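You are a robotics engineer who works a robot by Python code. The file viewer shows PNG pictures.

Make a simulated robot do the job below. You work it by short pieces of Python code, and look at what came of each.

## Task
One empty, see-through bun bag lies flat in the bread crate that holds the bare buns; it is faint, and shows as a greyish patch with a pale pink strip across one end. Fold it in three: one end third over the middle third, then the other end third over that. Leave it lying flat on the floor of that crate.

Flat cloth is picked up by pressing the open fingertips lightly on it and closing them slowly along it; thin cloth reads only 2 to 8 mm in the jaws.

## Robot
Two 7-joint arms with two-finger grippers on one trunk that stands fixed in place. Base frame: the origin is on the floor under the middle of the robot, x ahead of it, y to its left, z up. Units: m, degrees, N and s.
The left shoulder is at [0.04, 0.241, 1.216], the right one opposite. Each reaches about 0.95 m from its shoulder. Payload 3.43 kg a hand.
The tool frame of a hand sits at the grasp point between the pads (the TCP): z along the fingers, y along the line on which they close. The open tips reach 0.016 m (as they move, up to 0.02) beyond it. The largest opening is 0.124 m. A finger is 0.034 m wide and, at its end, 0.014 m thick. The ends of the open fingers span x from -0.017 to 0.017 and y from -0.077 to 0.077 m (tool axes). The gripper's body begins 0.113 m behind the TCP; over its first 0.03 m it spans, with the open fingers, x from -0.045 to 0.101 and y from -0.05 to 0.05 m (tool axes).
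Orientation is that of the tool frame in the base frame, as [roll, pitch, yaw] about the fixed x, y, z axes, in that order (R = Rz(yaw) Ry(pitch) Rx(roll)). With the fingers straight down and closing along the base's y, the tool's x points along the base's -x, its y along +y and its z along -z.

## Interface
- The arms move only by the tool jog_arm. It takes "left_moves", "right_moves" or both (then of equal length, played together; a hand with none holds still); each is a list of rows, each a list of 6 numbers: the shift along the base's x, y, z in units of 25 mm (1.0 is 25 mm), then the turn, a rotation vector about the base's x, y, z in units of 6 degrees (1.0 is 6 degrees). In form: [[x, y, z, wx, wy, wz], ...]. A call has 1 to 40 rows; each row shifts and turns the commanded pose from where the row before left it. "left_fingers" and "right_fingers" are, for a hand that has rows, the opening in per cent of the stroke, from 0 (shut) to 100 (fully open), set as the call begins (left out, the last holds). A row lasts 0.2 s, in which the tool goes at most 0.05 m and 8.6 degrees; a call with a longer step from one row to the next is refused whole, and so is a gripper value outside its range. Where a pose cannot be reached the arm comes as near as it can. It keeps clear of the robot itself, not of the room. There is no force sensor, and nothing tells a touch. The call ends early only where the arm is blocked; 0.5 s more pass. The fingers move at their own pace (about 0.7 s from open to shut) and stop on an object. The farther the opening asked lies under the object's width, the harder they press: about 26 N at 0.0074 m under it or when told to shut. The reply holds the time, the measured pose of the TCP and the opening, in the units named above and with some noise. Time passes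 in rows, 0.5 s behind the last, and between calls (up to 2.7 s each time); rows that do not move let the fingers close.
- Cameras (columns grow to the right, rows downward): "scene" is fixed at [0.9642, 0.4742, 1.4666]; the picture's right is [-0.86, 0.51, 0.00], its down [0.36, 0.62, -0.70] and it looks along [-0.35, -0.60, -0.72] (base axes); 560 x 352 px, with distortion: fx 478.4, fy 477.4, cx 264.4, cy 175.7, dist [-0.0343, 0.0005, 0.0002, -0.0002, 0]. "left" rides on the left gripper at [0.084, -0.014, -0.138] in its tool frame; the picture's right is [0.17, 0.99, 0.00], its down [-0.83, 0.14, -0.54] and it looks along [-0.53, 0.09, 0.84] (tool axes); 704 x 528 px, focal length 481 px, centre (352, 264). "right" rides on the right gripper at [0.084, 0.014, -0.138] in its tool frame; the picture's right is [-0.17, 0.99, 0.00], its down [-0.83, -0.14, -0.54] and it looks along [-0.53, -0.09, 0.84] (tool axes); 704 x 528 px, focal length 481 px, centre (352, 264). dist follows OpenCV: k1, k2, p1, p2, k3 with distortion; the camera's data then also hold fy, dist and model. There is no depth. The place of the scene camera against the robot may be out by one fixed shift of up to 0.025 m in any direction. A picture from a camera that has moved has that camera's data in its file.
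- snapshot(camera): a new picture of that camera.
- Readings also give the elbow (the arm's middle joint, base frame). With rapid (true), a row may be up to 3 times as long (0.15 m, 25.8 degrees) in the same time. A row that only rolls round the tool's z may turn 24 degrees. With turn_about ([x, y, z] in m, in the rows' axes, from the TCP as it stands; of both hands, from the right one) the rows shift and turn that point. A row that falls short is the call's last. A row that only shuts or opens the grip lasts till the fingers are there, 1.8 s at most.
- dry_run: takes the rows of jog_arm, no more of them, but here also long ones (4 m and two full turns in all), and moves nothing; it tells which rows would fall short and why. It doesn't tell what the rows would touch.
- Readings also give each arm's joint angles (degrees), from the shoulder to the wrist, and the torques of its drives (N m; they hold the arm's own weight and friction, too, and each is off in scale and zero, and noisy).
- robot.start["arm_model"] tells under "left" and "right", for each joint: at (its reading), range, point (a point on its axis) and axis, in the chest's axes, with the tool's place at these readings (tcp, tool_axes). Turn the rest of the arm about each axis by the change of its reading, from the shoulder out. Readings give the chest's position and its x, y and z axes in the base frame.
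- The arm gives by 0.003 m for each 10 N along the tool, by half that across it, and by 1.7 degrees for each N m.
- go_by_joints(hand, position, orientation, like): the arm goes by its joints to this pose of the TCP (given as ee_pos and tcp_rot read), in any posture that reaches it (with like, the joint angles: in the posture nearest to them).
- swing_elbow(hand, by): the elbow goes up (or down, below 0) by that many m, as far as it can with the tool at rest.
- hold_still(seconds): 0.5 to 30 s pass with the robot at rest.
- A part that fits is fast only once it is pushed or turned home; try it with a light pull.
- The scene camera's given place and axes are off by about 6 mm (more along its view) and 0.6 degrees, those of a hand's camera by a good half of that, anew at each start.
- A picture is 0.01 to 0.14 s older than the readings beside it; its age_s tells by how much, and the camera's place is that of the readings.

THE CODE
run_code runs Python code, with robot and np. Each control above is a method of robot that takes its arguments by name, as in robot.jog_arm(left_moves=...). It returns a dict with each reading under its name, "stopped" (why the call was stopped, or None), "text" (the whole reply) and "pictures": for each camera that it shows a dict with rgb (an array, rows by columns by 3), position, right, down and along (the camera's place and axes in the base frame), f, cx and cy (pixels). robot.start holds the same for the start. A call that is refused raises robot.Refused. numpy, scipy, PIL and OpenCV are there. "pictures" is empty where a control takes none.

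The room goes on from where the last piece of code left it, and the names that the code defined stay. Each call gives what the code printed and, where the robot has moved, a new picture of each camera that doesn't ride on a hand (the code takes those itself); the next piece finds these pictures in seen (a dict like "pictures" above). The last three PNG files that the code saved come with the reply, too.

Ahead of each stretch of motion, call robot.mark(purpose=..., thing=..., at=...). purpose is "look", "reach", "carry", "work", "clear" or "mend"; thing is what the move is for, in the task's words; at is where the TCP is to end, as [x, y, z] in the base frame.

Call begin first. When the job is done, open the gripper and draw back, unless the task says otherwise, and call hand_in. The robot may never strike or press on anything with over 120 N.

Request:
begin()

```text
The code runs in /workdir/runs/start0.
time_s: 0.0
left_ee_pos: [0.5024, 0.2116, 0.9757]
left_tcp_rot: [180.0, 0.0, -176.9]
left_opening: 0.1238
left_joint angles: [75.7, 45.1, -70.4, 107.6, 128.4, -127.4, 108.5]
left_joint torques: [17.07, 0.84, 14.0, 0.61, 0.1, 0.06, 0.06]
left_elbow: [0.3146, 0.48, 1.1578]
right_ee_pos: [0.4722, -0.1361, 0.9634]
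right_tcp_rot: [-179.9, -0.1, -176.9]
right_opening: 0.1242
right_joint angles: [91.7, 38.5, -93.4, 111.7, -123.1, 105.8, -143.4]
right_joint torques: [21.24, 3.11, 7.78, -0.01, -0.01, -0.1, 0.15]
right_elbow: [0.3449, -0.4446, 1.222]
chest position: [0.0006, -0.0003, 1.2158]
chest axes: [[1.0, 0.0, 0.0], [0.0, 1.0, 0.0], [0.0, 0.0, 1.0]]
at 0 s; pictures: scene
```

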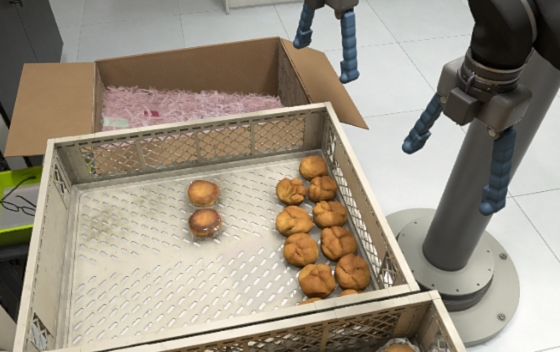

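```python
from PIL import Image
import cv2, json
print(robot.start.keys())
def save(p,name,scale=1):
    im=Image.fromarray(p['rgb'])
    if scale!=1: im=im.resize((int(im.width*scale),int(im.height*scale)),Image.LANCZOS)
    im.save(name)
P={}
for c in ['scene','left','right']:
    r=robot.snapshot(camera=c)
    p=r['pictures'][c]; P[c]=p
    print(c,{k:v for k,v in p.items() if k!='rgb'})
save(P['scene'],'scene.png',2.5);save(P['left'],'left.png');save(P['right'],'right.png')
print(robot.start['arm_model'])
```

```text
dict_keys(['stopped', 'text', 'time_s', 'left_ee_pos', 'left_tcp_rot', 'left_opening', 'left_joint angles', 'left_joint torques', 'left_elbow', 'right_ee_pos', 'right_tcp_rot', 'right_opening', 'right_joint angles', 'right_joint torques', 'right_elbow', 'chest position', 'chest axes', 'pictures', 'arm_model'])
scene {'position': array([0.9642, 0.4742, 1.4666]), 'right': array([-0.8618,  0.5073,  0.    ]), 'down': array([ 0.3641,  0.6186, -0.6963]), 'along': array([-0.3532, -0.6   , -0.7178]), 'f': 478.4, 'cx': 264.4, 'cy': 175.7, 'fy': 477.4, 'dist': array([-0.0343,  0.0005,  0.0002, -0.0002,  0.    ]), 'model': 'radial', 'age_s': 0.034}
left {'position': array([0.4184, 0.1942, 1.1134]), 'right': array([-0.2203,  0.9754, -0.0013]), 'down': array([0.8206, 0.1861, 0.5403]), 'along': array([ 0.5273,  0.1179, -0.8414]), 'f': 481.2, 'cx': 352.0, 'cy': 264.0, 'age_s': 0.023}
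right {'position': array([ 0.3892, -0.1267,  1.1   ]), 'right': array([1.130e-01, 9.936e-01, 8.000e-04]), 'down': array([ 0.8362, -0.0955,  0.5401]), 'along': array([ 0.5367, -0.0604, -0.8417]), 'f': 481.2, 'cx': 352.0, 'cy': 264.0, 'age_s': 0.03}
{'left': {'at': [75.72, 45.06, -70.41, 107.61, 128.41, -127.37, 108.54], 'range': [[-66.0, 170.0], [-23.0, 147.0], [-147.0, 147.0], [2.0, 144.0], [-164.0, 164.0], [-164.0, 164.0], [-172.0, 172.0]], 'point': [[0.04, 0.1683, 0.0], [0.04, 0.2412, 0.0], [0.1152, 0.319, -0.0191], [0.3135, 0.4797, -0.0588], [0.3927, 0.4042, -0.0406], [0.503, 0.2122, 0.0059], [0.5031, 0.2122, -0.0491]], 'axis': [[0.0, -1.0, 0.0], [0.2467, 0.0, 0.9691], [-0.6845, -0.7079, 0.1742], [-0.0024, -0.2368, -0.9716], [-0.4877, 0.8484, -0.2056], [-0.835, 0.2305, 0.4996], [-0.0006, 0.0004, 1.0]], 'slides': [False, False, False, False, False, False, False], 'tcp': [0.5032, 0.2121, -0.2391], 'tool_axes': [[-0.9985, -0.0543, -0.0006], [-0.0543, 0.9985, -0.0005], [0.0006, -0.0004, -1.0]]}, 'right': {'at': [91.7, 38.47, -93.39, 111.67, -123.08, 105.76, -143.37], 'range': [[-66.0, 170.0], [-23.0, 147.0], [-147.0, 147.0], [2.0, 144.0], [-164.0, 164.0], [-164.0, 164.0], [-172.0, 172.0]], 'point': [[0.04, -0.1684, 0.0], [0.04, -0.2413, 0.0], [0.126, -0.3096, 0.0025], [0.3461, -0.4447, 0.0072], [0.4068, -0.352, 0.0025], [0.4723, -0.1357, -0.008], [0.4723, -0.1357, -0.063]], 'axis': [[0.0, -1.0, 0.0], [0.0296, 0.0, -0.9996], [0.7826, -0.6221, 0.0232], [0.0072, 0.0463, 0.9989], [0.2896, 0.956, -0.0464], [-0.553, 0.6664, -0.5001], [0.0, 0.0001, -1.0]], 'slides': [False, False, False, False, False, False, False], 'tcp': [0.4723, -0.1356, -0.253], 'tool_axes': [[-0.9986, -0.0533, 0.0], [-0.0533, 0.9986, 0.0001], [0.0, 0.0001, -1.0]]}}
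at 0 s; pictures: scene.png, left.png, right.png
```

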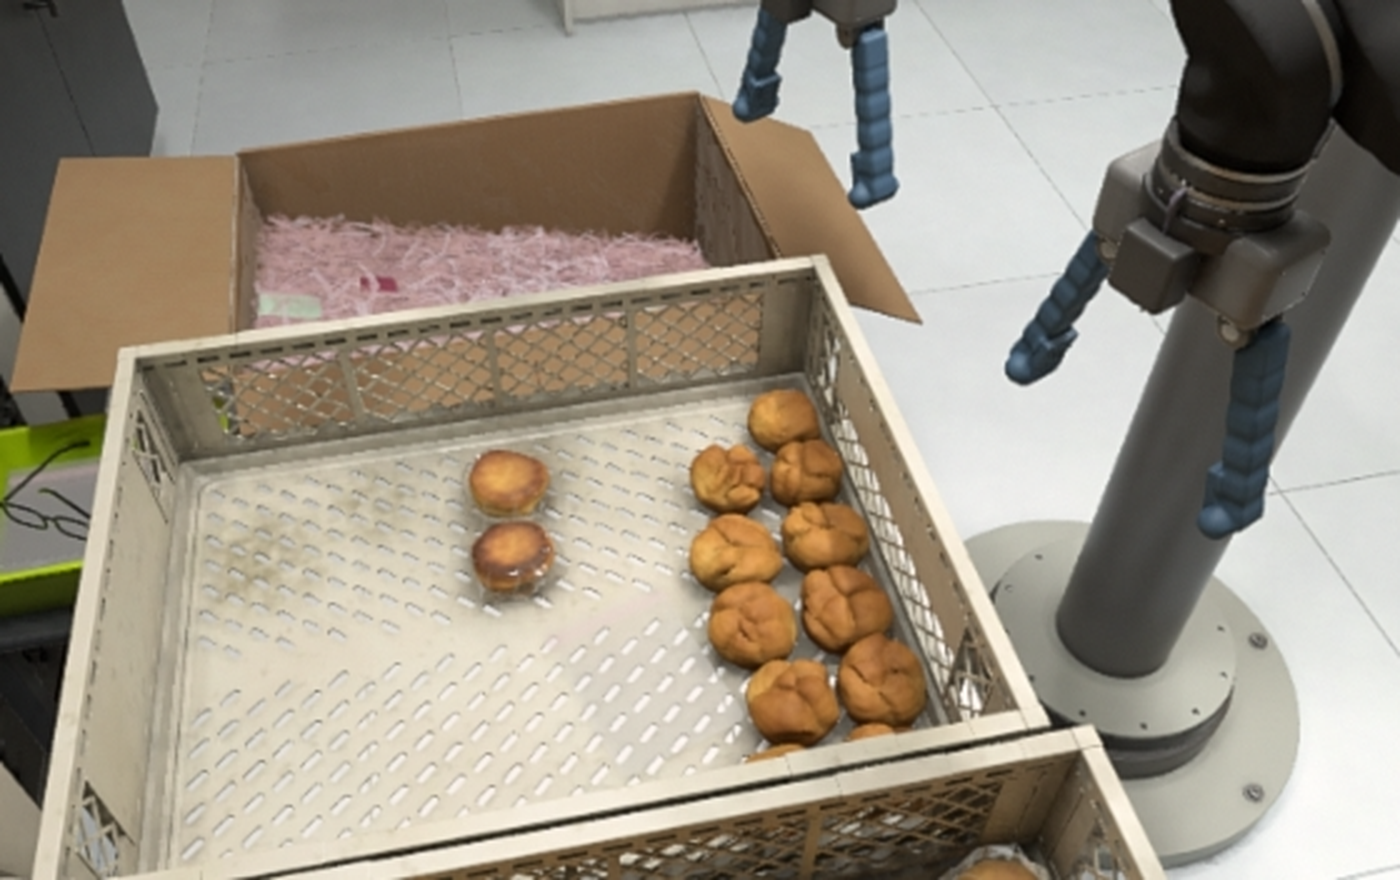

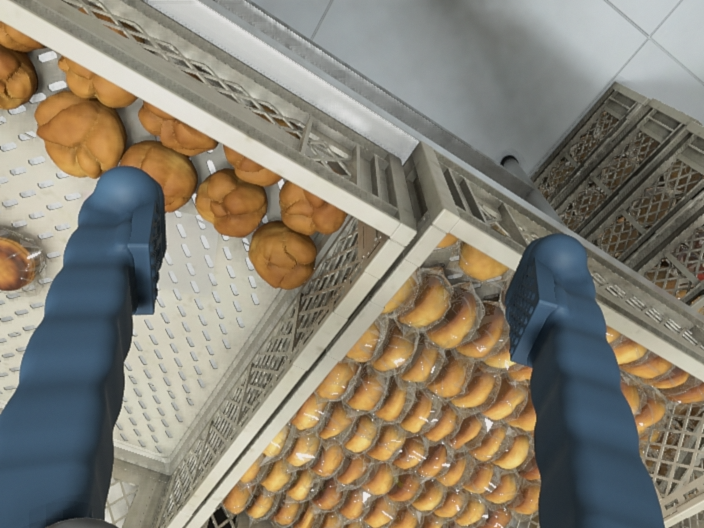

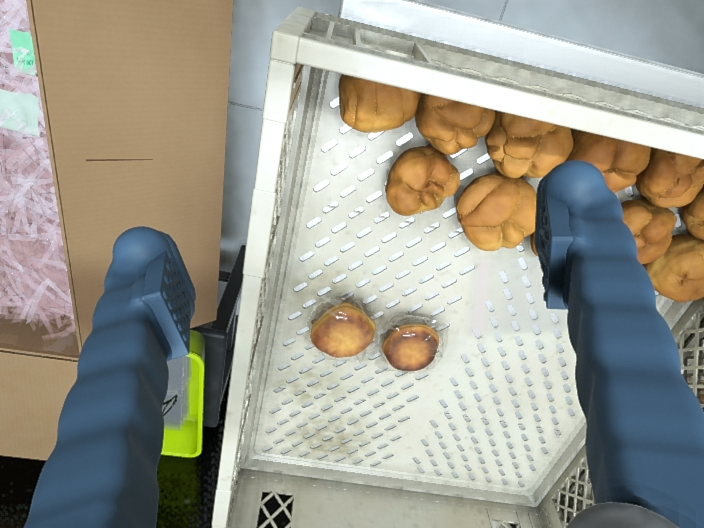

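```python
def avg(c,n=8):
    ims=[];
    for i in range(n):
        p=robot.snapshot(camera=c)['pictures'][c]; ims.append(p['rgb'].astype(float))
    q=dict(p); q['rgb']=np.mean(ims,0); return q
A={c:avg(c) for c in ['scene','left','right']}
def crop(p,box,sc,name,lo=None,hi=None,sat=1):
    x0,y0,x1,y1=box
    a=p['rgb'][y0:y1,x0:x1].astype(np.float32)
    g=a.mean(2,keepdims=True); a=g+(a-g)*sat
    if lo is not None: a=(a-lo)/(hi-lo)*255
    a=cv2.resize(a,None,fx=sc,fy=sc,interpolation=cv2.INTER_CUBIC)
    Image.fromarray(np.clip(a,0,255).astype(np.uint8)).save(name)
crop(A['scene'],(180,200,360,330),6,'s.png',140,230,2)
crop(A['right'],(420,200,704,440),4,'r.png',140,240,2)
crop(A['left'],(0,130,340,480),3,'l.png',120,230,2)
```

```text
at 0 s; pictures: s.png, r.png, l.png
```

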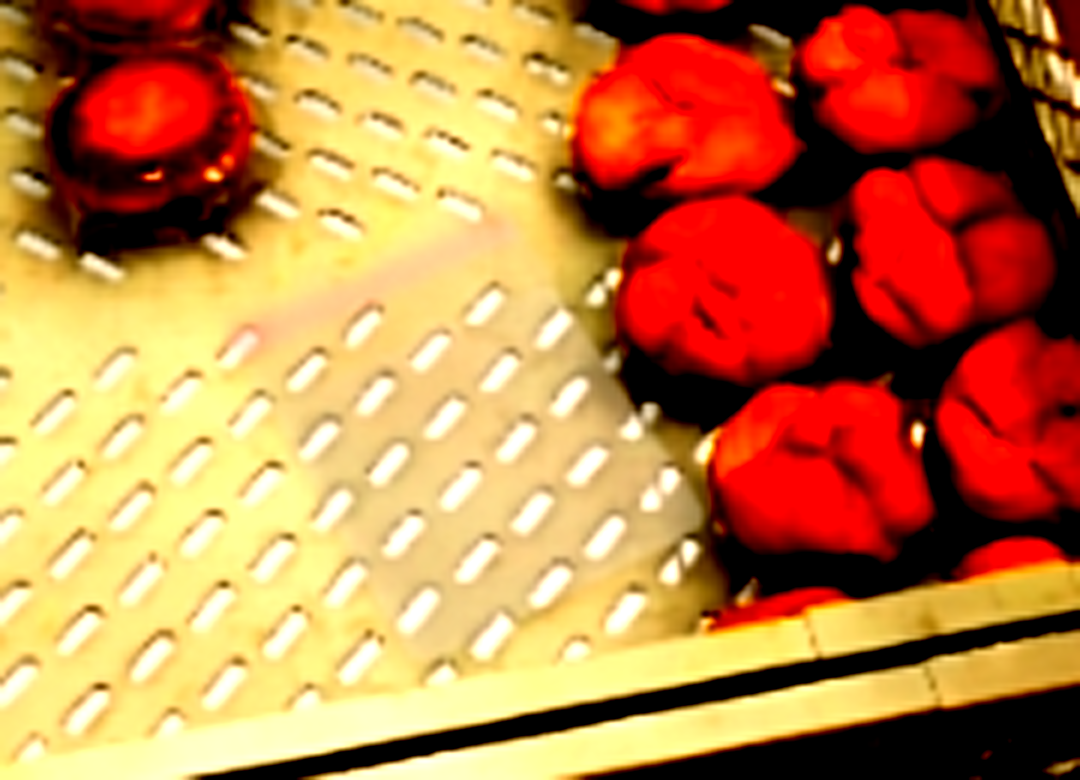

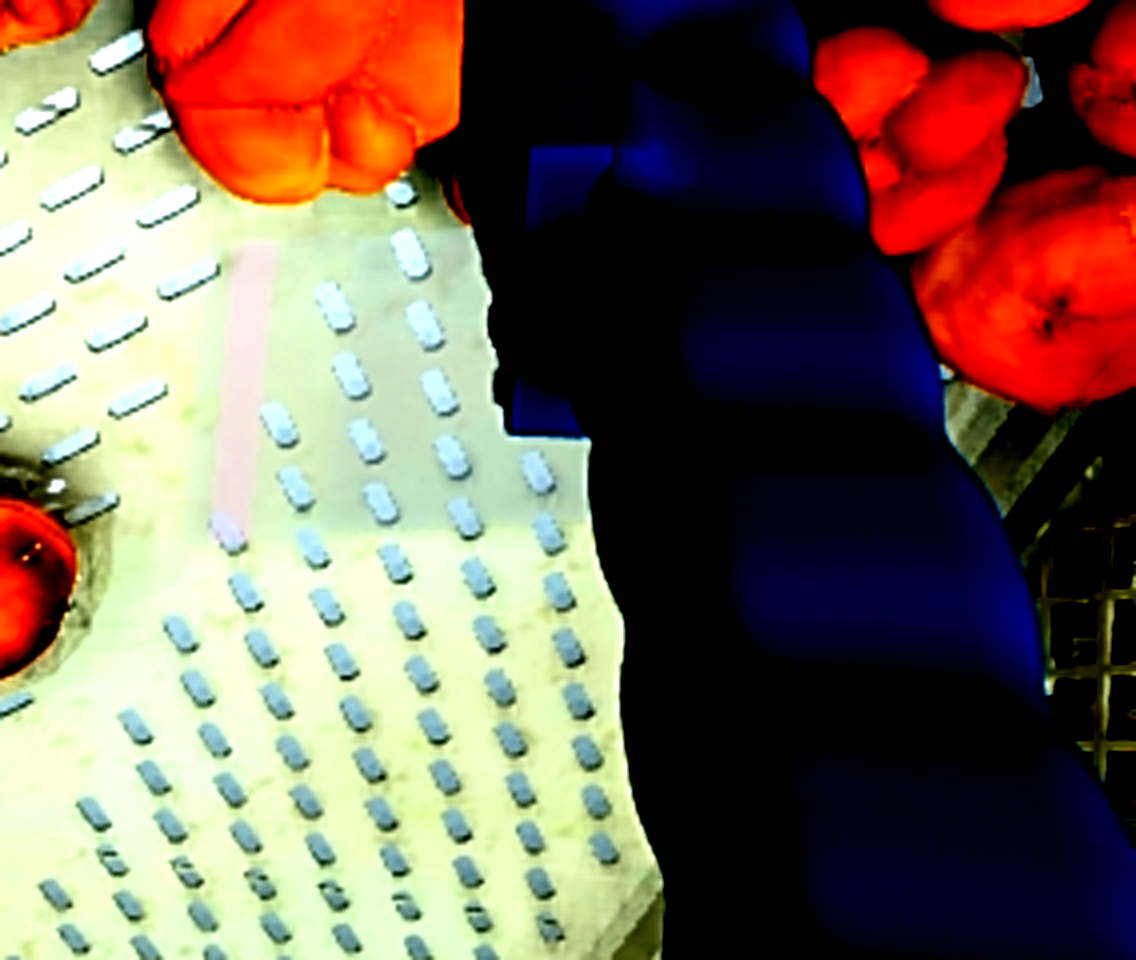

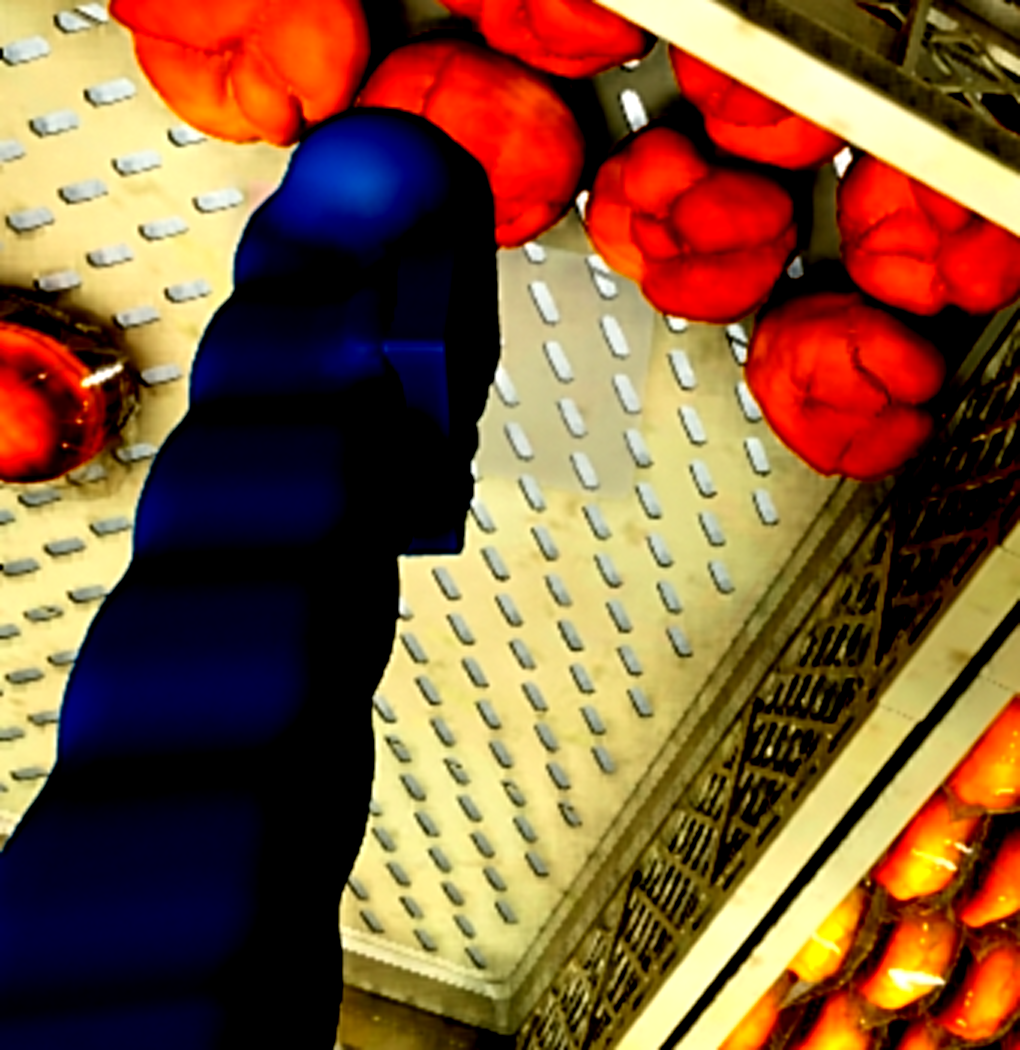

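```python
def ray(p,u,v):
    if 'dist' in p:
        K=np.array([[p['f'],0,p['cx']],[0,p.get('fy',p['f']),p['cy']],[0,0,1]])
        x,y=cv2.undistortPoints(np.array([[[u,v]]],float),K,np.array(p['dist'],float))[0,0]
    else: x=(u-p['cx'])/p['f'];y=(v-p['cy'])/p['f']
    d=x*np.array(p['right'])+y*np.array(p['down'])+np.array(p['along'])
    return np.array(p['position']),d/np.linalg.norm(d)
def hit(p,u,v,z):
    o,d=ray(p,u,v); return o+d*(z-o[2])/d[2]
def proj(p,X):
    X=np.asarray(X,float); d=X-np.array(p['position'])
    z=d@np.array(p['along']); x=d@np.array(p['right'])/z; y=d@np.array(p['down'])/z
    if 'dist' in p:
        k1,k2,p1,p2,k3=p['dist']; r2=x*x+y*y; s=1+k1*r2+k2*r2*r2
        x,y=x*s+2*p1*x*y+p2*(r2+2*x*x), y*s+p1*(r2+2*y*y)+2*p2*x*y
    return np.stack([p['cx']+p['f']*x,p['cy']+p.get('fy',p['f'])*y],-1)
def tri(*obs):
    M=np.zeros((3,3));b=np.zeros(3);R=[]
    for p,u,v in obs:
        o,d=ray(p,u,v);Q=np.eye(3)-np.outer(d,d);M+=Q;b+=Q@o;R.append((o,Q))
    X=np.linalg.solve(M,b);return X,[np.linalg.norm(Q@(X-o)) for o,Q in R]
def un(box,sc,u,v): return box[0]+(u+.5)/sc-.5, box[1]+(v+.5)/sc-.5
S=lambda u,v:(A['scene'],*un((180,200),6,u,v))
Rr=lambda u,v:(A['right'],*un((420,200),4,u,v))
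L=lambda u,v:(A['left'],*un((0,130),3,u,v))
print(tri(S(238,346),Rr(228,532)))
print(tri(S(460,205),Rr(188,278),L(218,200)))
print(tri(Rr(188,278),L(218,200)))
print(tri(S(505,232),Rr(255,243)))
print(tri(S(703,525),L(655,275)))
def top(p,z,x0=0.35,x1=0.85,y0=-0.3,y1=0.3,res=0.0005):
    # picture: up=+x, left=+y
    xs=np.arange(x1,x0,-res); ys=np.arange(y1,y0,-res)
    X,Y=np.meshgrid(xs,ys,indexing='ij')
    uv=proj(p,np.stack([X,Y,np.full_like(X,z)],-1)).astype(np.float32)
    return cv2.remap(p['rgb'].astype(np.float32),uv[...,0],uv[...,1],cv2.INTER_CUBIC)
```

```text
(array([ 0.76616614, -0.02940787,  0.6833154 ]), [np.float64(0.003956735847671337), np.float64(0.003956735847671374)])
(array([ 0.67654103, -0.03878457,  0.6807406 ]), [np.float64(0.007855713036335666), np.float64(0.00011181437639100912), np.float64(0.00779738046956094)])
(array([ 0.68179161, -0.03648122,  0.66974585]), [np.float64(0.001782898907000474), np.float64(0.0017828989070008895)])
(array([ 0.66799767, -0.02507836,  0.6842219 ]), [np.float64(0.0035682084735494633), np.float64(0.0035682084735493857)])
(array([0.67208807, 0.10538656, 0.68128263]), [np.float64(0.006276658512589323), np.float64(0.006276658512589316)])
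at 0 s; pictures: none, as the robot has not moved
```

```python
def enh(a,lo,hi,sat=1.5):
    g=a.mean(2,keepdims=True); a=g+(a-g)*sat
    return np.clip((a-lo)/(hi-lo)*255,0,255).astype(np.uint8)
def grid(im,x1,y1,res,step=0.05):
    im=im.copy();H,W=im.shape[:2]
    for x in np.arange(np.floor(x1/step)*step,x1-H*res,-step):
        r=int(round((x1-x)/res)); cv2.line(im,(0,r),(W,r),(0,160,255),1); cv2.putText(im,'%.2f'%x,(2,r-2),0,0.45,(255,0,0),1)
    for y in np.arange(np.floor(y1/step)*step,y1-W*res,-step):
        c=int(round((y1-y)/res)); cv2.line(im,(c,0),(c,H),(0,160,255),1); cv2.putText(im,'%.2f'%y,(c+2,12),0,0.45,(255,0,0),1)
    return im
for c in A:
    t=top(A[c],0.675,0.5,1.0,-0.3,0.3,0.0006)
    Image.fromarray(grid(enh(t,60,240),1.0,0.3,0.0006)).save('t_%s.png'%c)
```

```text
at 0 s; pictures: t_scene.png, t_left.png, t_right.png
```

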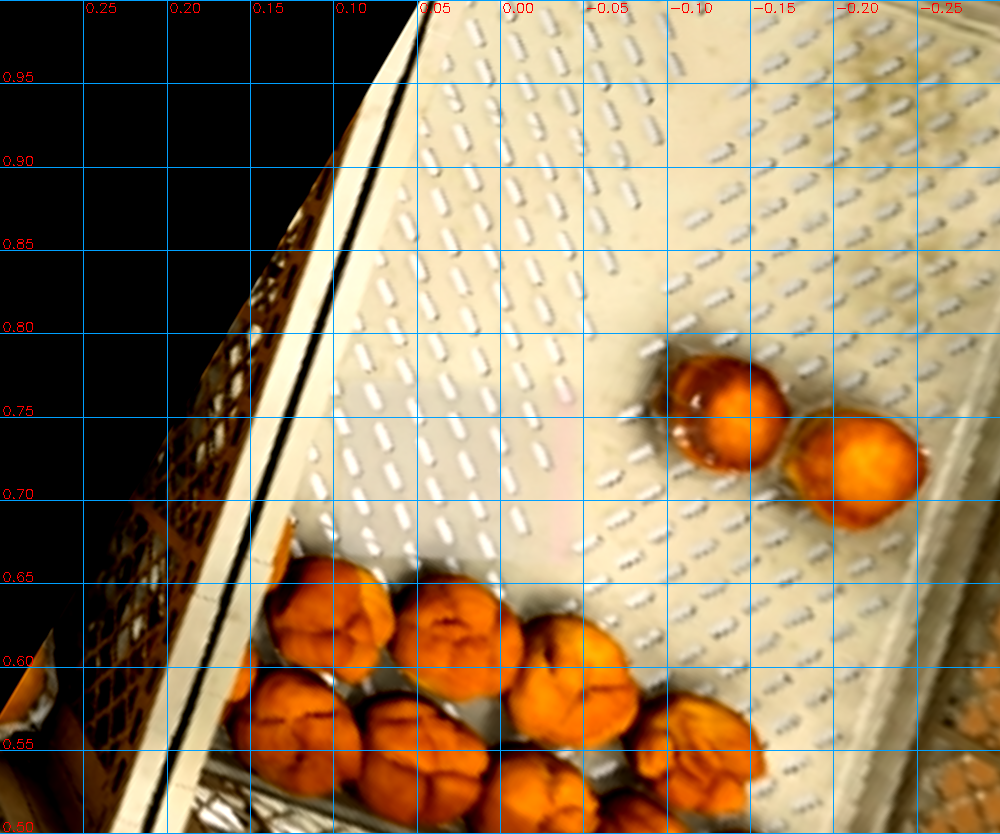

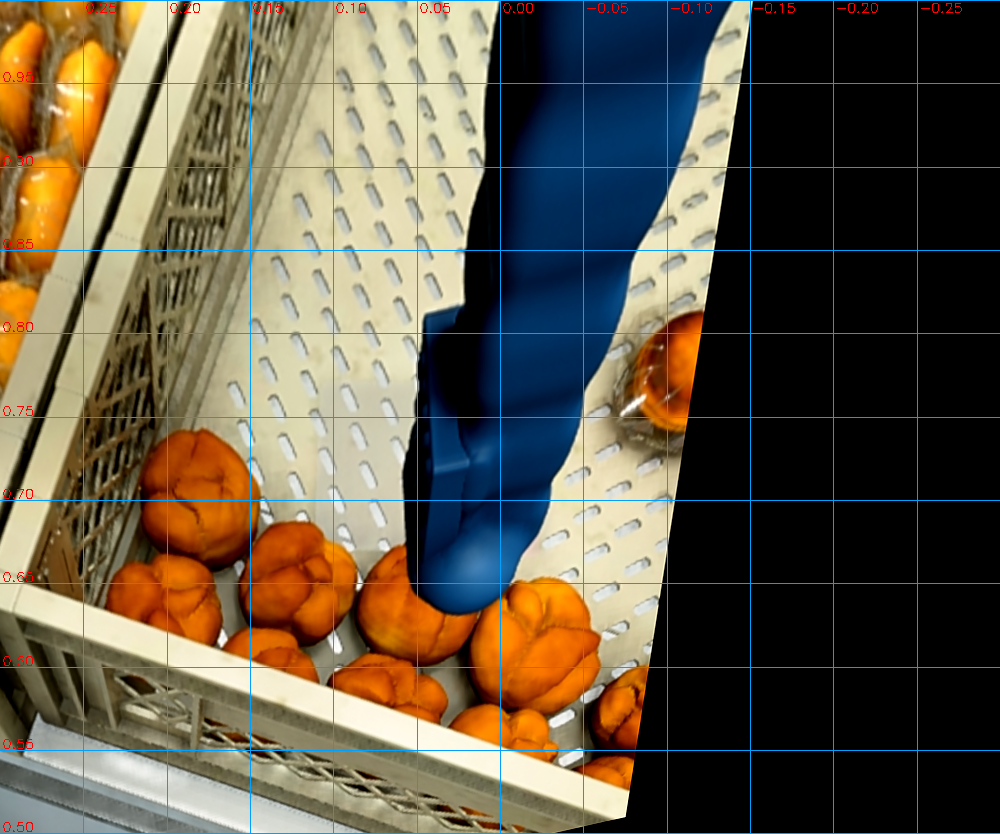

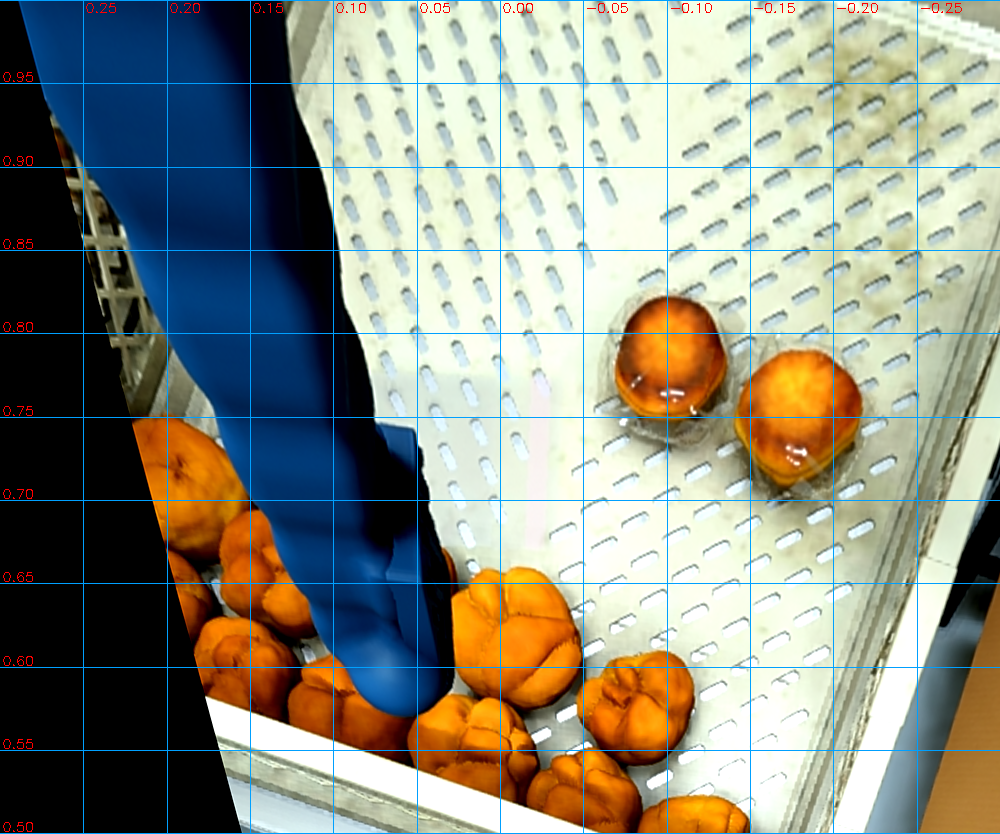

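```python
crop(A['scene'],(390,60,540,230),6,'s.png',0,180,1)
crop(A['right'],(80,200,240,400),5,'r.png',0,160,1)
crop(A['left'],(470,210,640,400),5,'l.png',0,160,1)
```

```text
at 0 s; pictures: s.png, r.png, l.png
```

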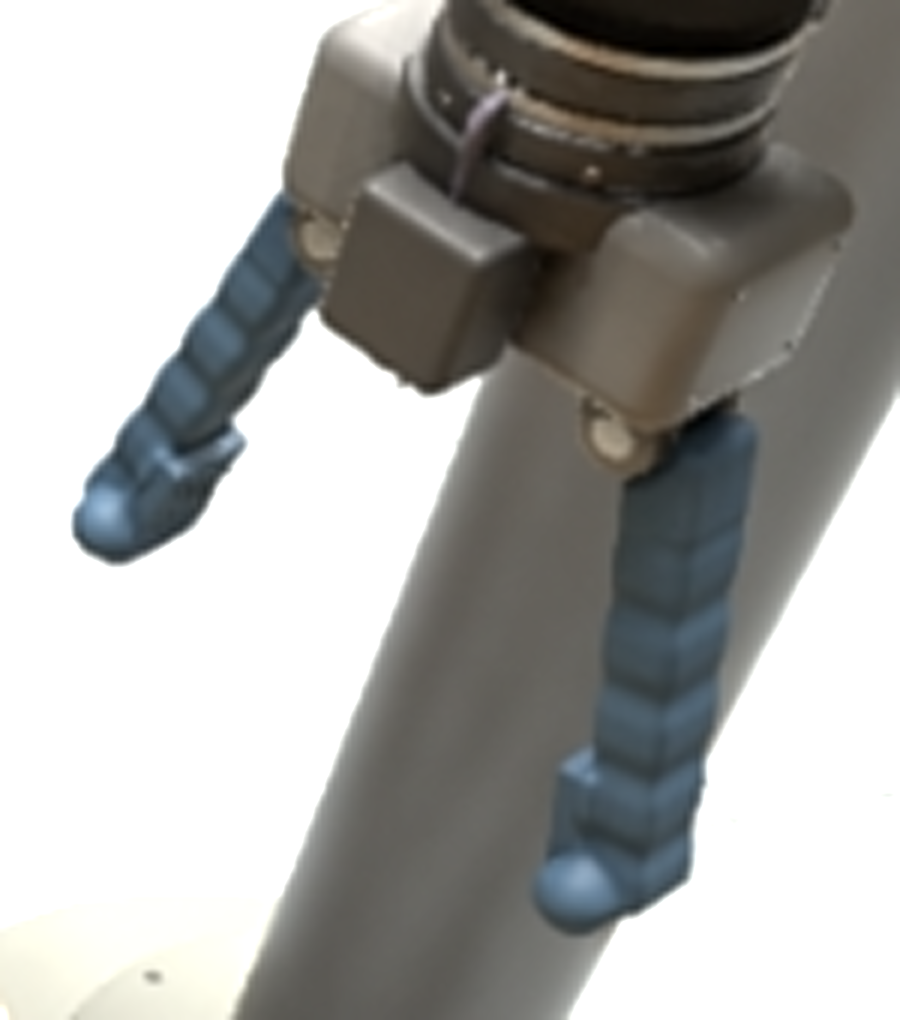

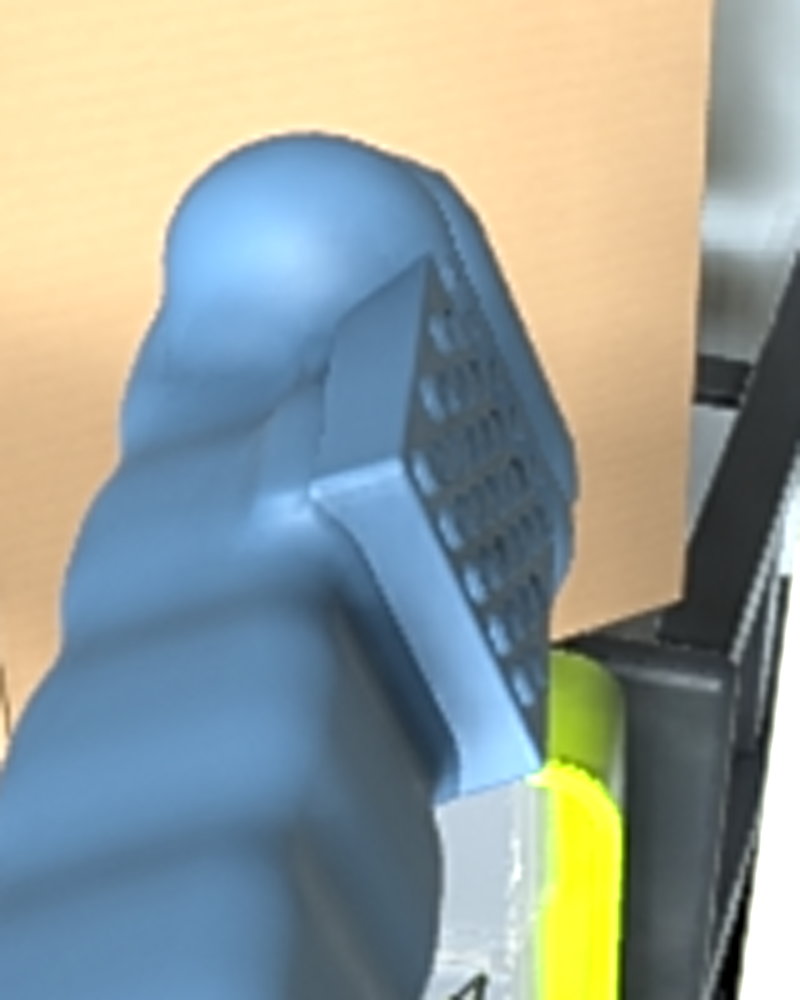

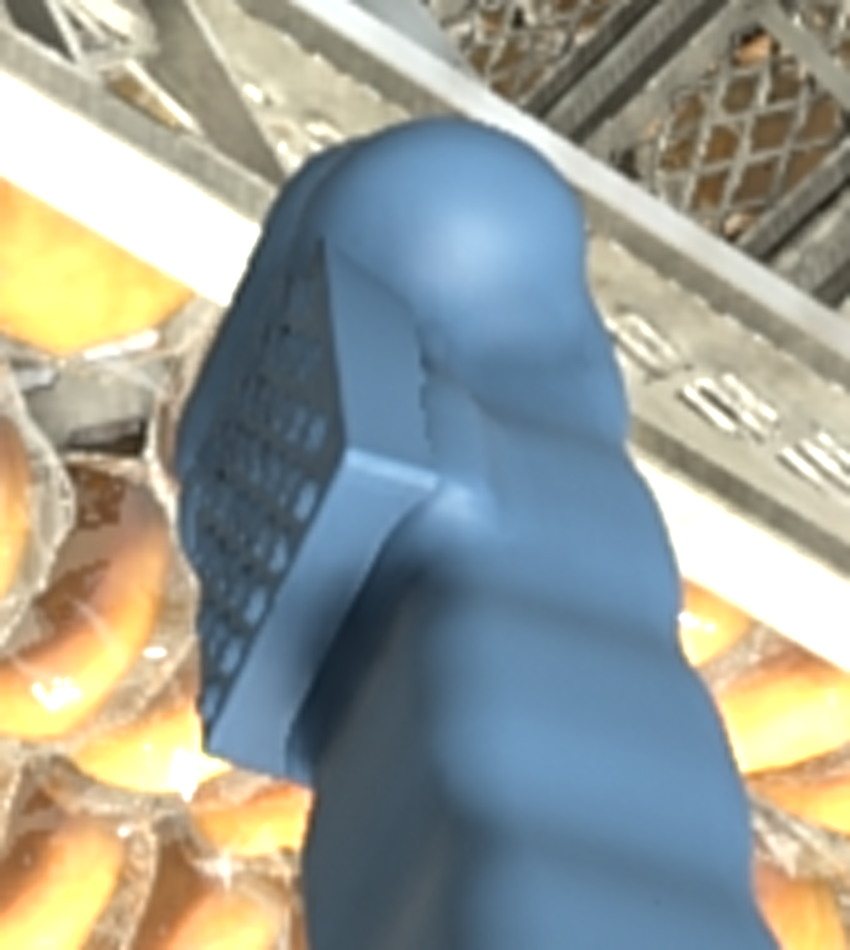

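```python
sc=A['scene'];lf=A['left'];rt=A['right']
print('near right outer corner',tri((sc,330.5,102),(rt,272,30)))
print('near left outer corner',tri((sc,419,290),(lf,416,231)))
for z in [0.80,0.82,0.84]:
    print(z,[np.round(hit(sc,*uv,z),3) for uv in [(330.5,102),(419,290),(48,140),(16,350)]], np.round(hit(rt,272,30,z),3),np.round(hit(rt,704,135,z),3),np.round(hit(rt,704,157,z),3), np.round(hit(lf,416,231,z),3),np.round(hit(lf,170,527,z),3),np.round(hit(lf,0,18,z),3))
save(P['left'],'left.png',2);save(P['right'],'right.png',2)
```

```text
near right outer corner (array([ 0.41688401, -0.17075175,  0.83599325]), [np.float64(0.0016107249641587205), np.float64(0.001610724964158675)])
near left outer corner (array([0.56597692, 0.26899521, 0.82286164]), [np.float64(0.0032422216878658728), np.float64(0.0032422216878657973)])
0.8 [array([ 0.386, -0.209,  0.8  ]), array([0.553, 0.259, 0.8  ]), array([ 0.976, -0.405,  0.8  ]), array([1.125, 0.038, 0.8  ])] [ 0.419 -0.175  0.8  ] [0.509 0.084 0.8  ] [0.524 0.088 0.8  ] [0.576 0.278 0.8  ] [1.027 0.108 0.8  ] [0.494 0.    0.8  ]
0.82 [array([ 0.404, -0.189,  0.82 ]), array([0.566, 0.265, 0.82 ]), array([ 0.976, -0.379,  0.82 ]), array([1.12 , 0.051, 0.82 ])] [ 0.417 -0.172  0.82 ] [0.501 0.07  0.82 ] [0.515 0.074 0.82 ] [0.566 0.273 0.82 ] [0.988 0.114 0.82 ] [0.489 0.013 0.82 ]
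0.84 [array([ 0.421, -0.168,  0.84 ]), array([0.578, 0.272, 0.84 ]), array([ 0.975, -0.352,  0.84 ]), array([1.115, 0.064, 0.84 ])] [ 0.415 -0.169  0.84 ] [0.493 0.056 0.84 ] [0.506 0.059 0.84 ] [0.556 0.267 0.84 ] [0.949 0.119 0.84 ] [0.484 0.025 0.84 ]
at 0 s; pictures: left.png, right.png
```

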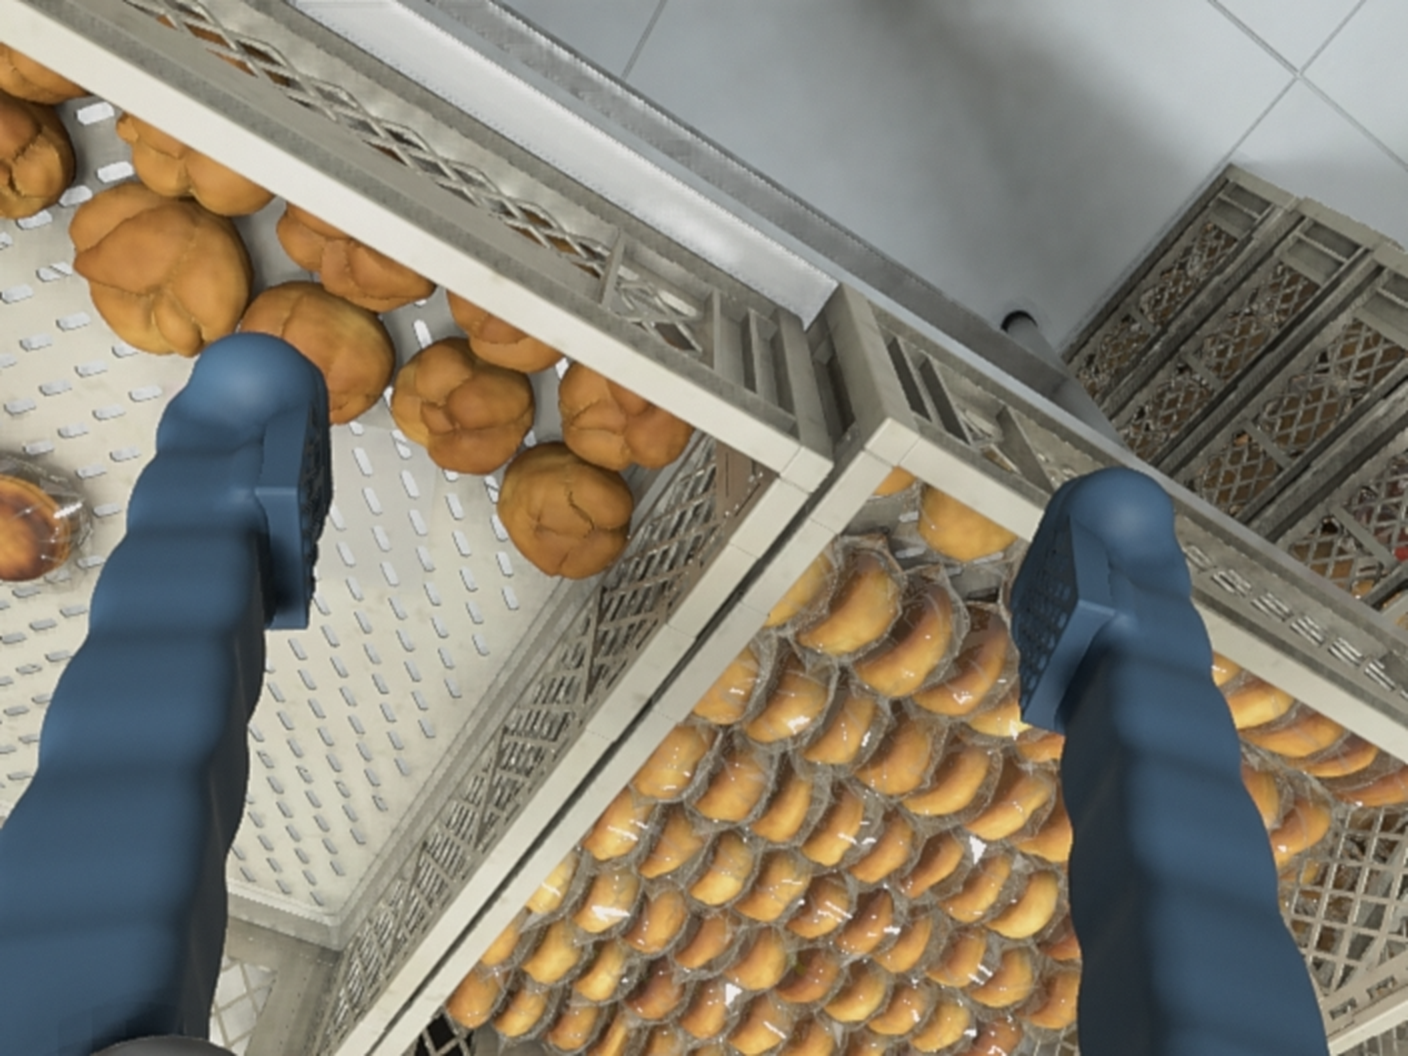

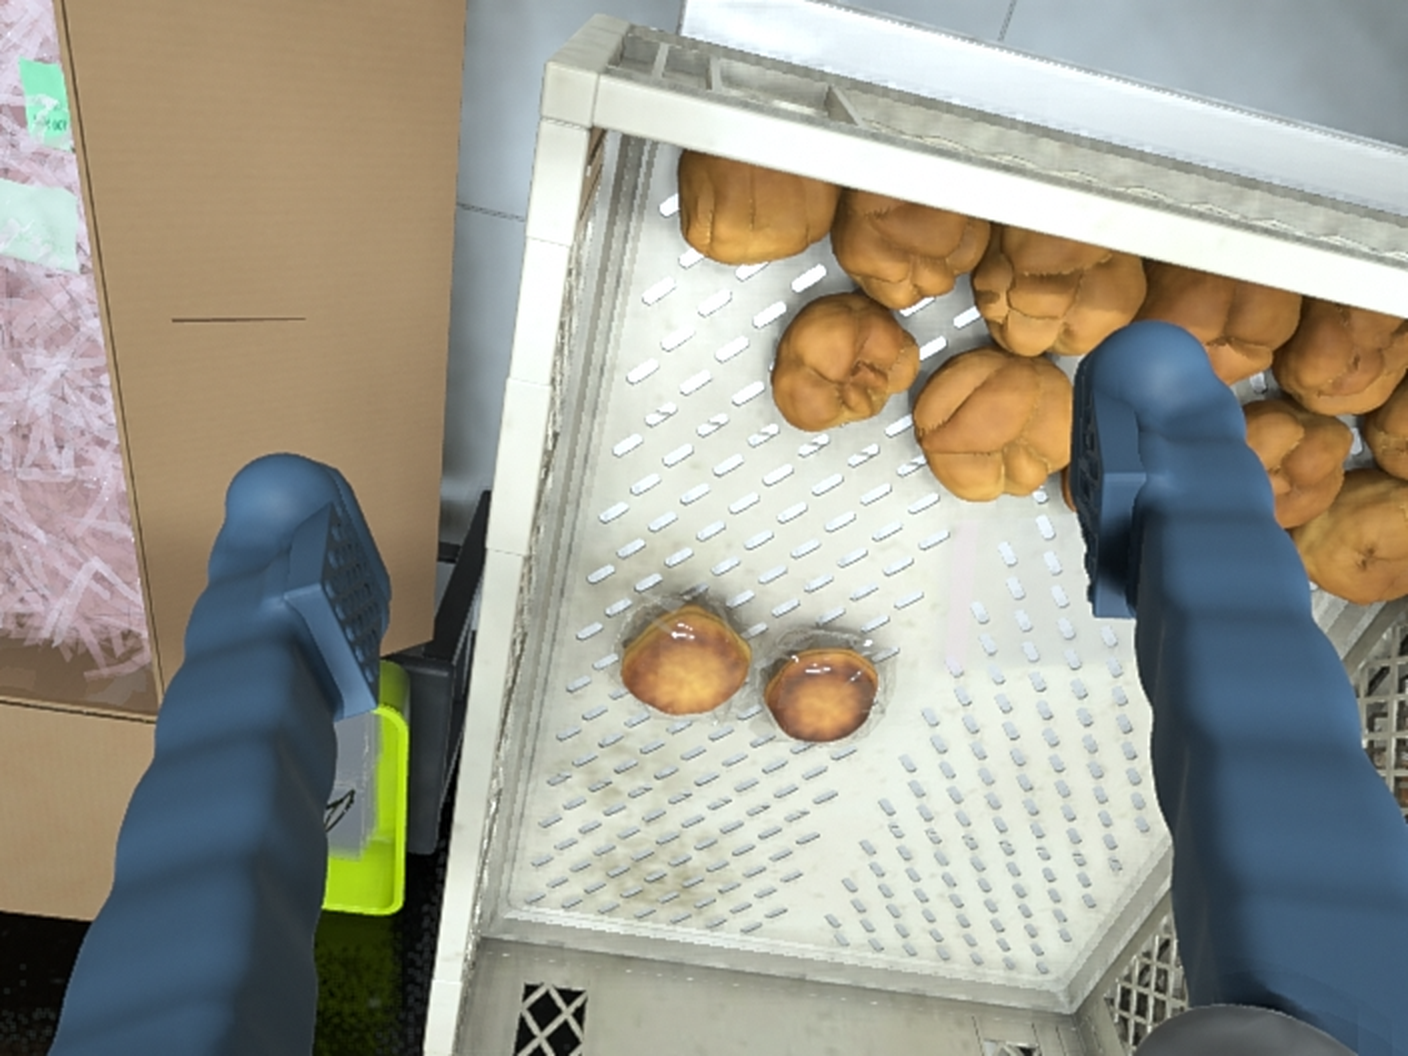

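```python
from scipy.spatial.transform import Rotation as Rot
from scipy.optimize import least_squares
AM=robot.start['arm_model']; CH=np.array(robot.start['chest position'])
def fk(h,q,pts=False):
    m=AM[h]; R=np.eye(3); t=np.zeros(3); out=[]
    for i in range(7):
        p=np.array(m['point'][i]); a=np.array(m['axis'][i]); a=a/np.linalg.norm(a)
        out.append(R@p+t+CH)
        Ri=Rot.from_rotvec(a*np.radians(q[i]-m['at'][i])).as_matrix()
        t=R@(p-Ri@p)+t; R=R@Ri
    pos=R@np.array(m['tcp'])+t+CH; Rt=R@np.array(m['tool_axes']).T
    return (pos,Rt,out) if pts else (pos,Rt)
def ik(h,pos,Rt,q0,w=1e-4):
    rg=np.array(AM[h]['range']); q0=np.clip(q0,rg[:,0]+2.01,rg[:,1]-2.01)
    def f(q):
        p,R=fk(h,q); return np.r_[(p-pos)*10,Rot.from_matrix(R@Rt.T).as_rotvec(),w*np.radians(q-q0)]
    s=least_squares(f,q0,bounds=(rg[:,0]+2,rg[:,1]-2))
    return s.x,np.linalg.norm(s.fun[:3])/10,np.degrees(np.linalg.norm(s.fun[3:6]))
def Rtool(tilt,roll=0,yaw=0):
    # camera on far side; tilt: fingers point forward; roll>0: hand body leans to +y
    R0=np.array([[1,0,0],[0,-1,0],[0,0,-1.]])
    return Rot.from_euler('z',yaw,degrees=True).as_matrix()@Rot.from_euler('x',-roll,degrees=True).as_matrix()@Rot.from_euler('y',-tilt,degrees=True).as_matrix()@R0
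print(Rtool(30,20))
for h in ['left','right']:
    sh=np.array(AM[h]['point'][1])+CH
    for y,roll in [(-0.025,0),(0.045,0),(0.045,30),(0.045,50),(0.1,0),(0.03,0),(0.03,-30),(0.03,-50)]:
        o=[]
        for tilt in [15,20,25,30,35,40,45]:
            R=Rtool(tilt,roll); wr=np.array([0.72,y,0.688])-0.245*R[:,2]
            o.append(round(np.linalg.norm(wr-sh),3))
        print(h,y,roll,o)
for h in ['left','right']:
    p=np.array(AM[h]['point']); print(np.linalg.norm(p[3]-p[1]),np.linalg.norm(p[5]-p[3]))
    best=0
    for e in np.arange(2,40,2):
        q=np.array(AM[h]['at']);q[3]=e; o=fk(h,q,True)[2]; print(e,round(np.linalg.norm(o[5]-o[1]),4),end='; ')
```

```text
[[ 0.8660254   0.          0.5       ]
 [ 0.17101007 -0.93969262 -0.29619813]
 [ 0.46984631  0.34202014 -0.81379768]]
left -0.025 0 [np.float64(0.731), np.float64(0.717), np.float64(0.704), np.float64(0.693), np.float64(0.684), np.float64(0.677), np.float64(0.673)]
left 0.045 0 [np.float64(0.709), np.float64(0.694), np.float64(0.681), np.float64(0.669), np.float64(0.66), np.float64(0.653), np.float64(0.648)]
left 0.045 30 [np.float64(0.7), np.float64(0.685), np.float64(0.672), np.float64(0.661), np.float64(0.652), np.float64(0.645), np.float64(0.641)]
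left 0.045 50 [np.float64(0.722), np.float64(0.707), np.float64(0.693), np.float64(0.682), np.float64(0.672), np.float64(0.664), np.float64(0.658)]
left 0.1 0 [np.float64(0.696), np.float64(0.681), np.float64(0.667), np.float64(0.655), np.float64(0.646), np.float64(0.639), np.float64(0.634)]
left 0.03 0 [np.float64(0.713), np.float64(0.698), np.float64(0.685), np.float64(0.674), np.float64(0.665), np.float64(0.658), np.float64(0.653)]
left 0.03 -30 [np.float64(0.769), np.float64(0.754), np.float64(0.74), np.float64(0.727), np.float64(0.716), np.float64(0.706), np.float64(0.698)]
left 0.03 -50 [np.float64(0.821), np.float64(0.806), np.float64(0.791), np.float64(0.776), np.float64(0.763), np.float64(0.751), np.float64(0.74)]
right -0.025 0 [np.float64(0.715), np.float64(0.7), np.float64(0.687), np.float64(0.676), np.float64(0.667), np.float64(0.66), np.float64(0.655)]
right 0.045 0 [np.float64(0.739), np.float64(0.725), np.float64(0.712), np.float64(0.701), np.float64(0.692), np.float64(0.686), np.float64(0.681)]
right 0.045 30 [np.float64(0.805), np.float64(0.79), np.float64(0.776), np.float64(0.763), np.float64(0.752), np.float64(0.742), np.float64(0.734)]
right 0.045 50 [np.float64(0.86), np.float64(0.845), np.float64(0.83), np.float64(0.816), np.float64(0.802), np.float64(0.79), np.float64(0.778)]
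right 0.1 0 [np.float64(0.762), np.float64(0.748), np.float64(0.736), np.float64(0.726), np.float64(0.717), np.float64(0.71), np.float64(0.706)]
right 0.03 0 [np.float64(0.733), np.float64(0.719), np.float64(0.706), np.float64(0.695), np.float64(0.686), np.float64(0.68), np.float64(0.675)]
right 0.03 -30 [np.float64(0.712), np.float64(0.698), np.float64(0.686), np.float64(0.675), np.float64(0.667), np.float64(0.661), np.float64(0.658)]
right 0.03 -50 [np.float64(0.727), np.float64(0.713), np.float64(0.7), np.float64(0.689), np.float64(0.681), np.float64(0.674), np.float64(0.67)]
0.36761656654726543 0.334144564522603
2 0.7; 4 0.7007; 6 0.7013; 8 0.7016; 10 0.7018; 12 0.7017; 14 0.7014; 16 0.7009; 18 0.7002; 20 0.6992; 22 0.6981; 24 0.6967; 26 0.6951; 28 0.6934; 30 0.6914; 32 0.6892; 34 0.6868; 36 0.6841; 38 0.6813; 0.3675875541962758 0.33412345023957835
2 0.6999; 4 0.7007; 6 0.7012; 8 0.7016; 10 0.7017; 12 0.7016; 14 0.7013; 16 0.7008; 18 0.7001; 20 0.6992; 22 0.698; 24 0.6967; 26 0.6951; 28 0.6933; 30 0.6913; 32 0.6891; 34 0.6867; 36 0.6841; 38 0.6813;
at 0 s; pictures: none, as the robot has not moved
```

```python
def RofRPY(r): return Rot.from_euler('xyz',r,degrees=True).as_matrix()
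CMD={h:(np.array(robot.start[h+'_ee_pos']),RofRPY(robot.start[h+'_tcp_rot'])) for h in ['left','right']}
def rows_of(h,poses,start=None):
    p,R=start or CMD[h]; rows=[]
    for p2,R2 in poses:
        rows.append(list(np.r_[(p2-p)/0.025,np.degrees(Rot.from_matrix(R2@R.T).as_rotvec())/6]))
        p,R=p2,R2
    return [[float(x) for x in r] for r in rows]
def ease(n,a=0.25):
    t=np.linspace(0,1,2001); v=np.minimum(1,np.minimum(t,1-t)/a+0.02); s=np.cumsum(v); s=(s-s[0])/(s[-1]-s[0])
    return np.interp(np.arange(1,n+1)/n,t,s)
def bez(ps,s):
    ps=[np.array(p,float) for p in ps]
    while len(ps)>1: ps=[a*(1-s)+b*s for a,b in zip(ps[:-1],ps[1:])]
    return ps[0]
p0,R0=CMD['left']
yaw0=np.degrees(np.arctan2(R0[1,0],R0[0,0])); print(yaw0)
pre=np.array([0.655,-0.005,0.80])
def approach(y0,n=30):
    return [(bez([p0,[0.60,0.17,0.96],[0.62,0.02,0.88],pre],s),Rtool(31*s**1.5,0,y0*(1-s))) for s in ease(n,0.2)]
for y0 in [yaw0,yaw0+360]:
    ps=approach(y0); rows=rows_of('left',ps)
    print(np.abs(np.array(rows)[:,:3]).max(),np.linalg.norm(np.array(rows)[:,3:],axis=1).max()*6)
    r=robot.dry_run(left_moves=rows); print(r['text'])
    q=np.array(AM['left']['at'])
    for i,(p,R) in enumerate(ps):
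        q,e1,e2=ik('left',p,R,q,1e-2)
        if i%5==4: print(np.round(q),round(e1,4),round(e2,2),np.round(fk('left',q,True)[2][3],3))
```

```text
-176.9
0.45478697731518414 7.509799190146496
left hand would fall short: row 20, 21, 22, 23, 24, 25, 26, 27, 28 (row 20: joint 3, 7 at its end (1 is at the shoulder); short by 0.007 m and 4.0 degrees; another posture of the arm reaches the last pose)
[  78.   41.  -73.  101.  127. -125.  121.] 0.0 0.0 [0.33  0.461 1.161]
[  79.   33.  -78.   88.  124. -116.  147.] 0.0 0.0 [0.359 0.416 1.162]
[ 85.  29. -92.  81. 120. -90. 170.] 0.0 0.01 [0.376 0.388 1.185]
[ 109.   10. -145.   80.  149.  -34.  170.] 0.0011 4.58 [0.393 0.285 1.31 ]
[ 100.   11. -145.   79.  161.   -9.  170.] 0.0046 23.99 [0.403 0.292 1.253]
[  94.   10. -145.   89.  162.   36.  152.] 0.0056 30.72 [0.405 0.289 1.213]
0.45478697731518414 7.758619795585013
every row is in reach
[  73.   40.  -68.  101.  128. -131.   92.] 0.0 0.0 [0.331 0.455 1.142]
[  70.   26.  -63.   86.  127. -143.   58.] 0.0 0.0 [0.366 0.377 1.113]
[  64.   11.  -57.   74.  115. -154.   24.] 0.0 0.0 [0.377 0.283 1.074]
[  58.    2.  -56.   70.   83. -140.  -25.] 0.0 0.0 [0.362 0.226 1.038]
[  57.    6.  -68.   75.   62. -109.  -69.] 0.0 0.0 [0.354 0.251 1.024]
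[ 56.  10. -73.  78.  55. -92. -88.] 0.0 0.0 [0.349 0.277 1.019]
at 0 s; pictures: scene
```

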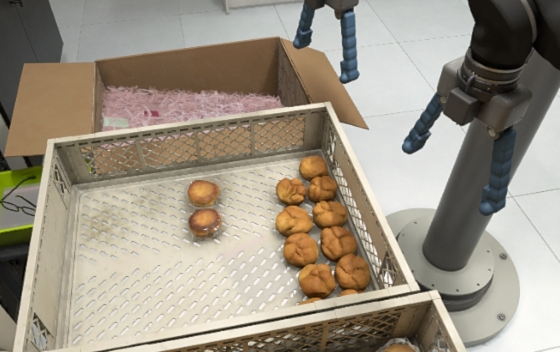

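```python
LOG=[]
def go(h,poses,fingers=None,**kw):
    rows=rows_of(h,poses); a={h+'_moves':rows}
    if fingers is not None: a[h+'_fingers']=fingers
    r=robot.jog_arm(**a,**kw); CMD[h]=poses[-1]
    p=np.array(r[h+'_ee_pos']); R=RofRPY(r[h+'_tcp_rot'])
    print('t',r['time_s'],'stopped',r['stopped'],'pos',p,'err mm',np.round((p-CMD[h][0])*1000,1),'rot err',np.round(np.degrees(Rot.from_matrix(R@CMD[h][1].T).as_rotvec()),2),'open',r[h+'_opening'])
    print('   q',r[h+'_joint angles'],'tq',r[h+'_joint torques'])
    LOG.append(r); return r
pre=np.array([0.668,0.0,0.782])
ps=approach(yaw0+360,30)
print(robot.dry_run(left_moves=rows_of('left',ps))['text'])
robot.mark(purpose='reach',thing='pink end of the bun bag',at=pre.tolist())
r=go('left',ps,20)
print(r['text'])
V1=avg('left'); R1=avg('right')
crop(V1,(0,0,704,528),1.6,'l.png'); crop(R1,(0,0,704,528),1.2,'r.png')
```

```text
every row is in reach
t 6.5 stopped None pos [6.688e-01 3.000e-04 7.842e-01] err mm [0.8 0.3 2.2] rot err [-0.   0.1  0.1] open 0.0248
   q [58.1, 10.0, -76.9, 72.9, 55.3, -86.1, -89.5] tq [19.72, -1.61, 11.7, 4.49, -0.34, -0.03, 0.07]
time_s: 6.5
left_ee_pos: [0.6688, 0.0003, 0.7842]
left_tcp_rot: [-180.0, -30.9, 0.1]
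left_opening: 0.0248
left_joint angles: [58.1, 10.0, -76.9, 72.9, 55.3, -86.1, -89.5]
left_joint torques: [19.72, -1.61, 11.7, 4.49, -0.34, -0.03, 0.07]
left_elbow: [0.3559, 0.277, 1.0284]
right_ee_pos: [0.4722, -0.1362, 0.9634]
right_tcp_rot: [-179.9, -0.1, -176.9]
right_opening: 0.1242
right_joint angles: [91.7, 38.5, -93.4, 111.7, -123.1, 105.8, -143.4]
right_joint torques: [21.43, 2.67, 7.83, 0.05, 0.01, -0.04, 0.17]
right_elbow: [0.3449, -0.4446, 1.222]
left joints allow a turn about the tool's z of: [90.0, -200.0]
chest position: [0.0006, -0.0003, 1.2158]
chest axes: [[1.0, 0.0, 0.0], [0.0, 1.0, 0.0], [0.0, 0.0, 1.0]]
at 7 s; pictures: scene, l.png, r.png
```

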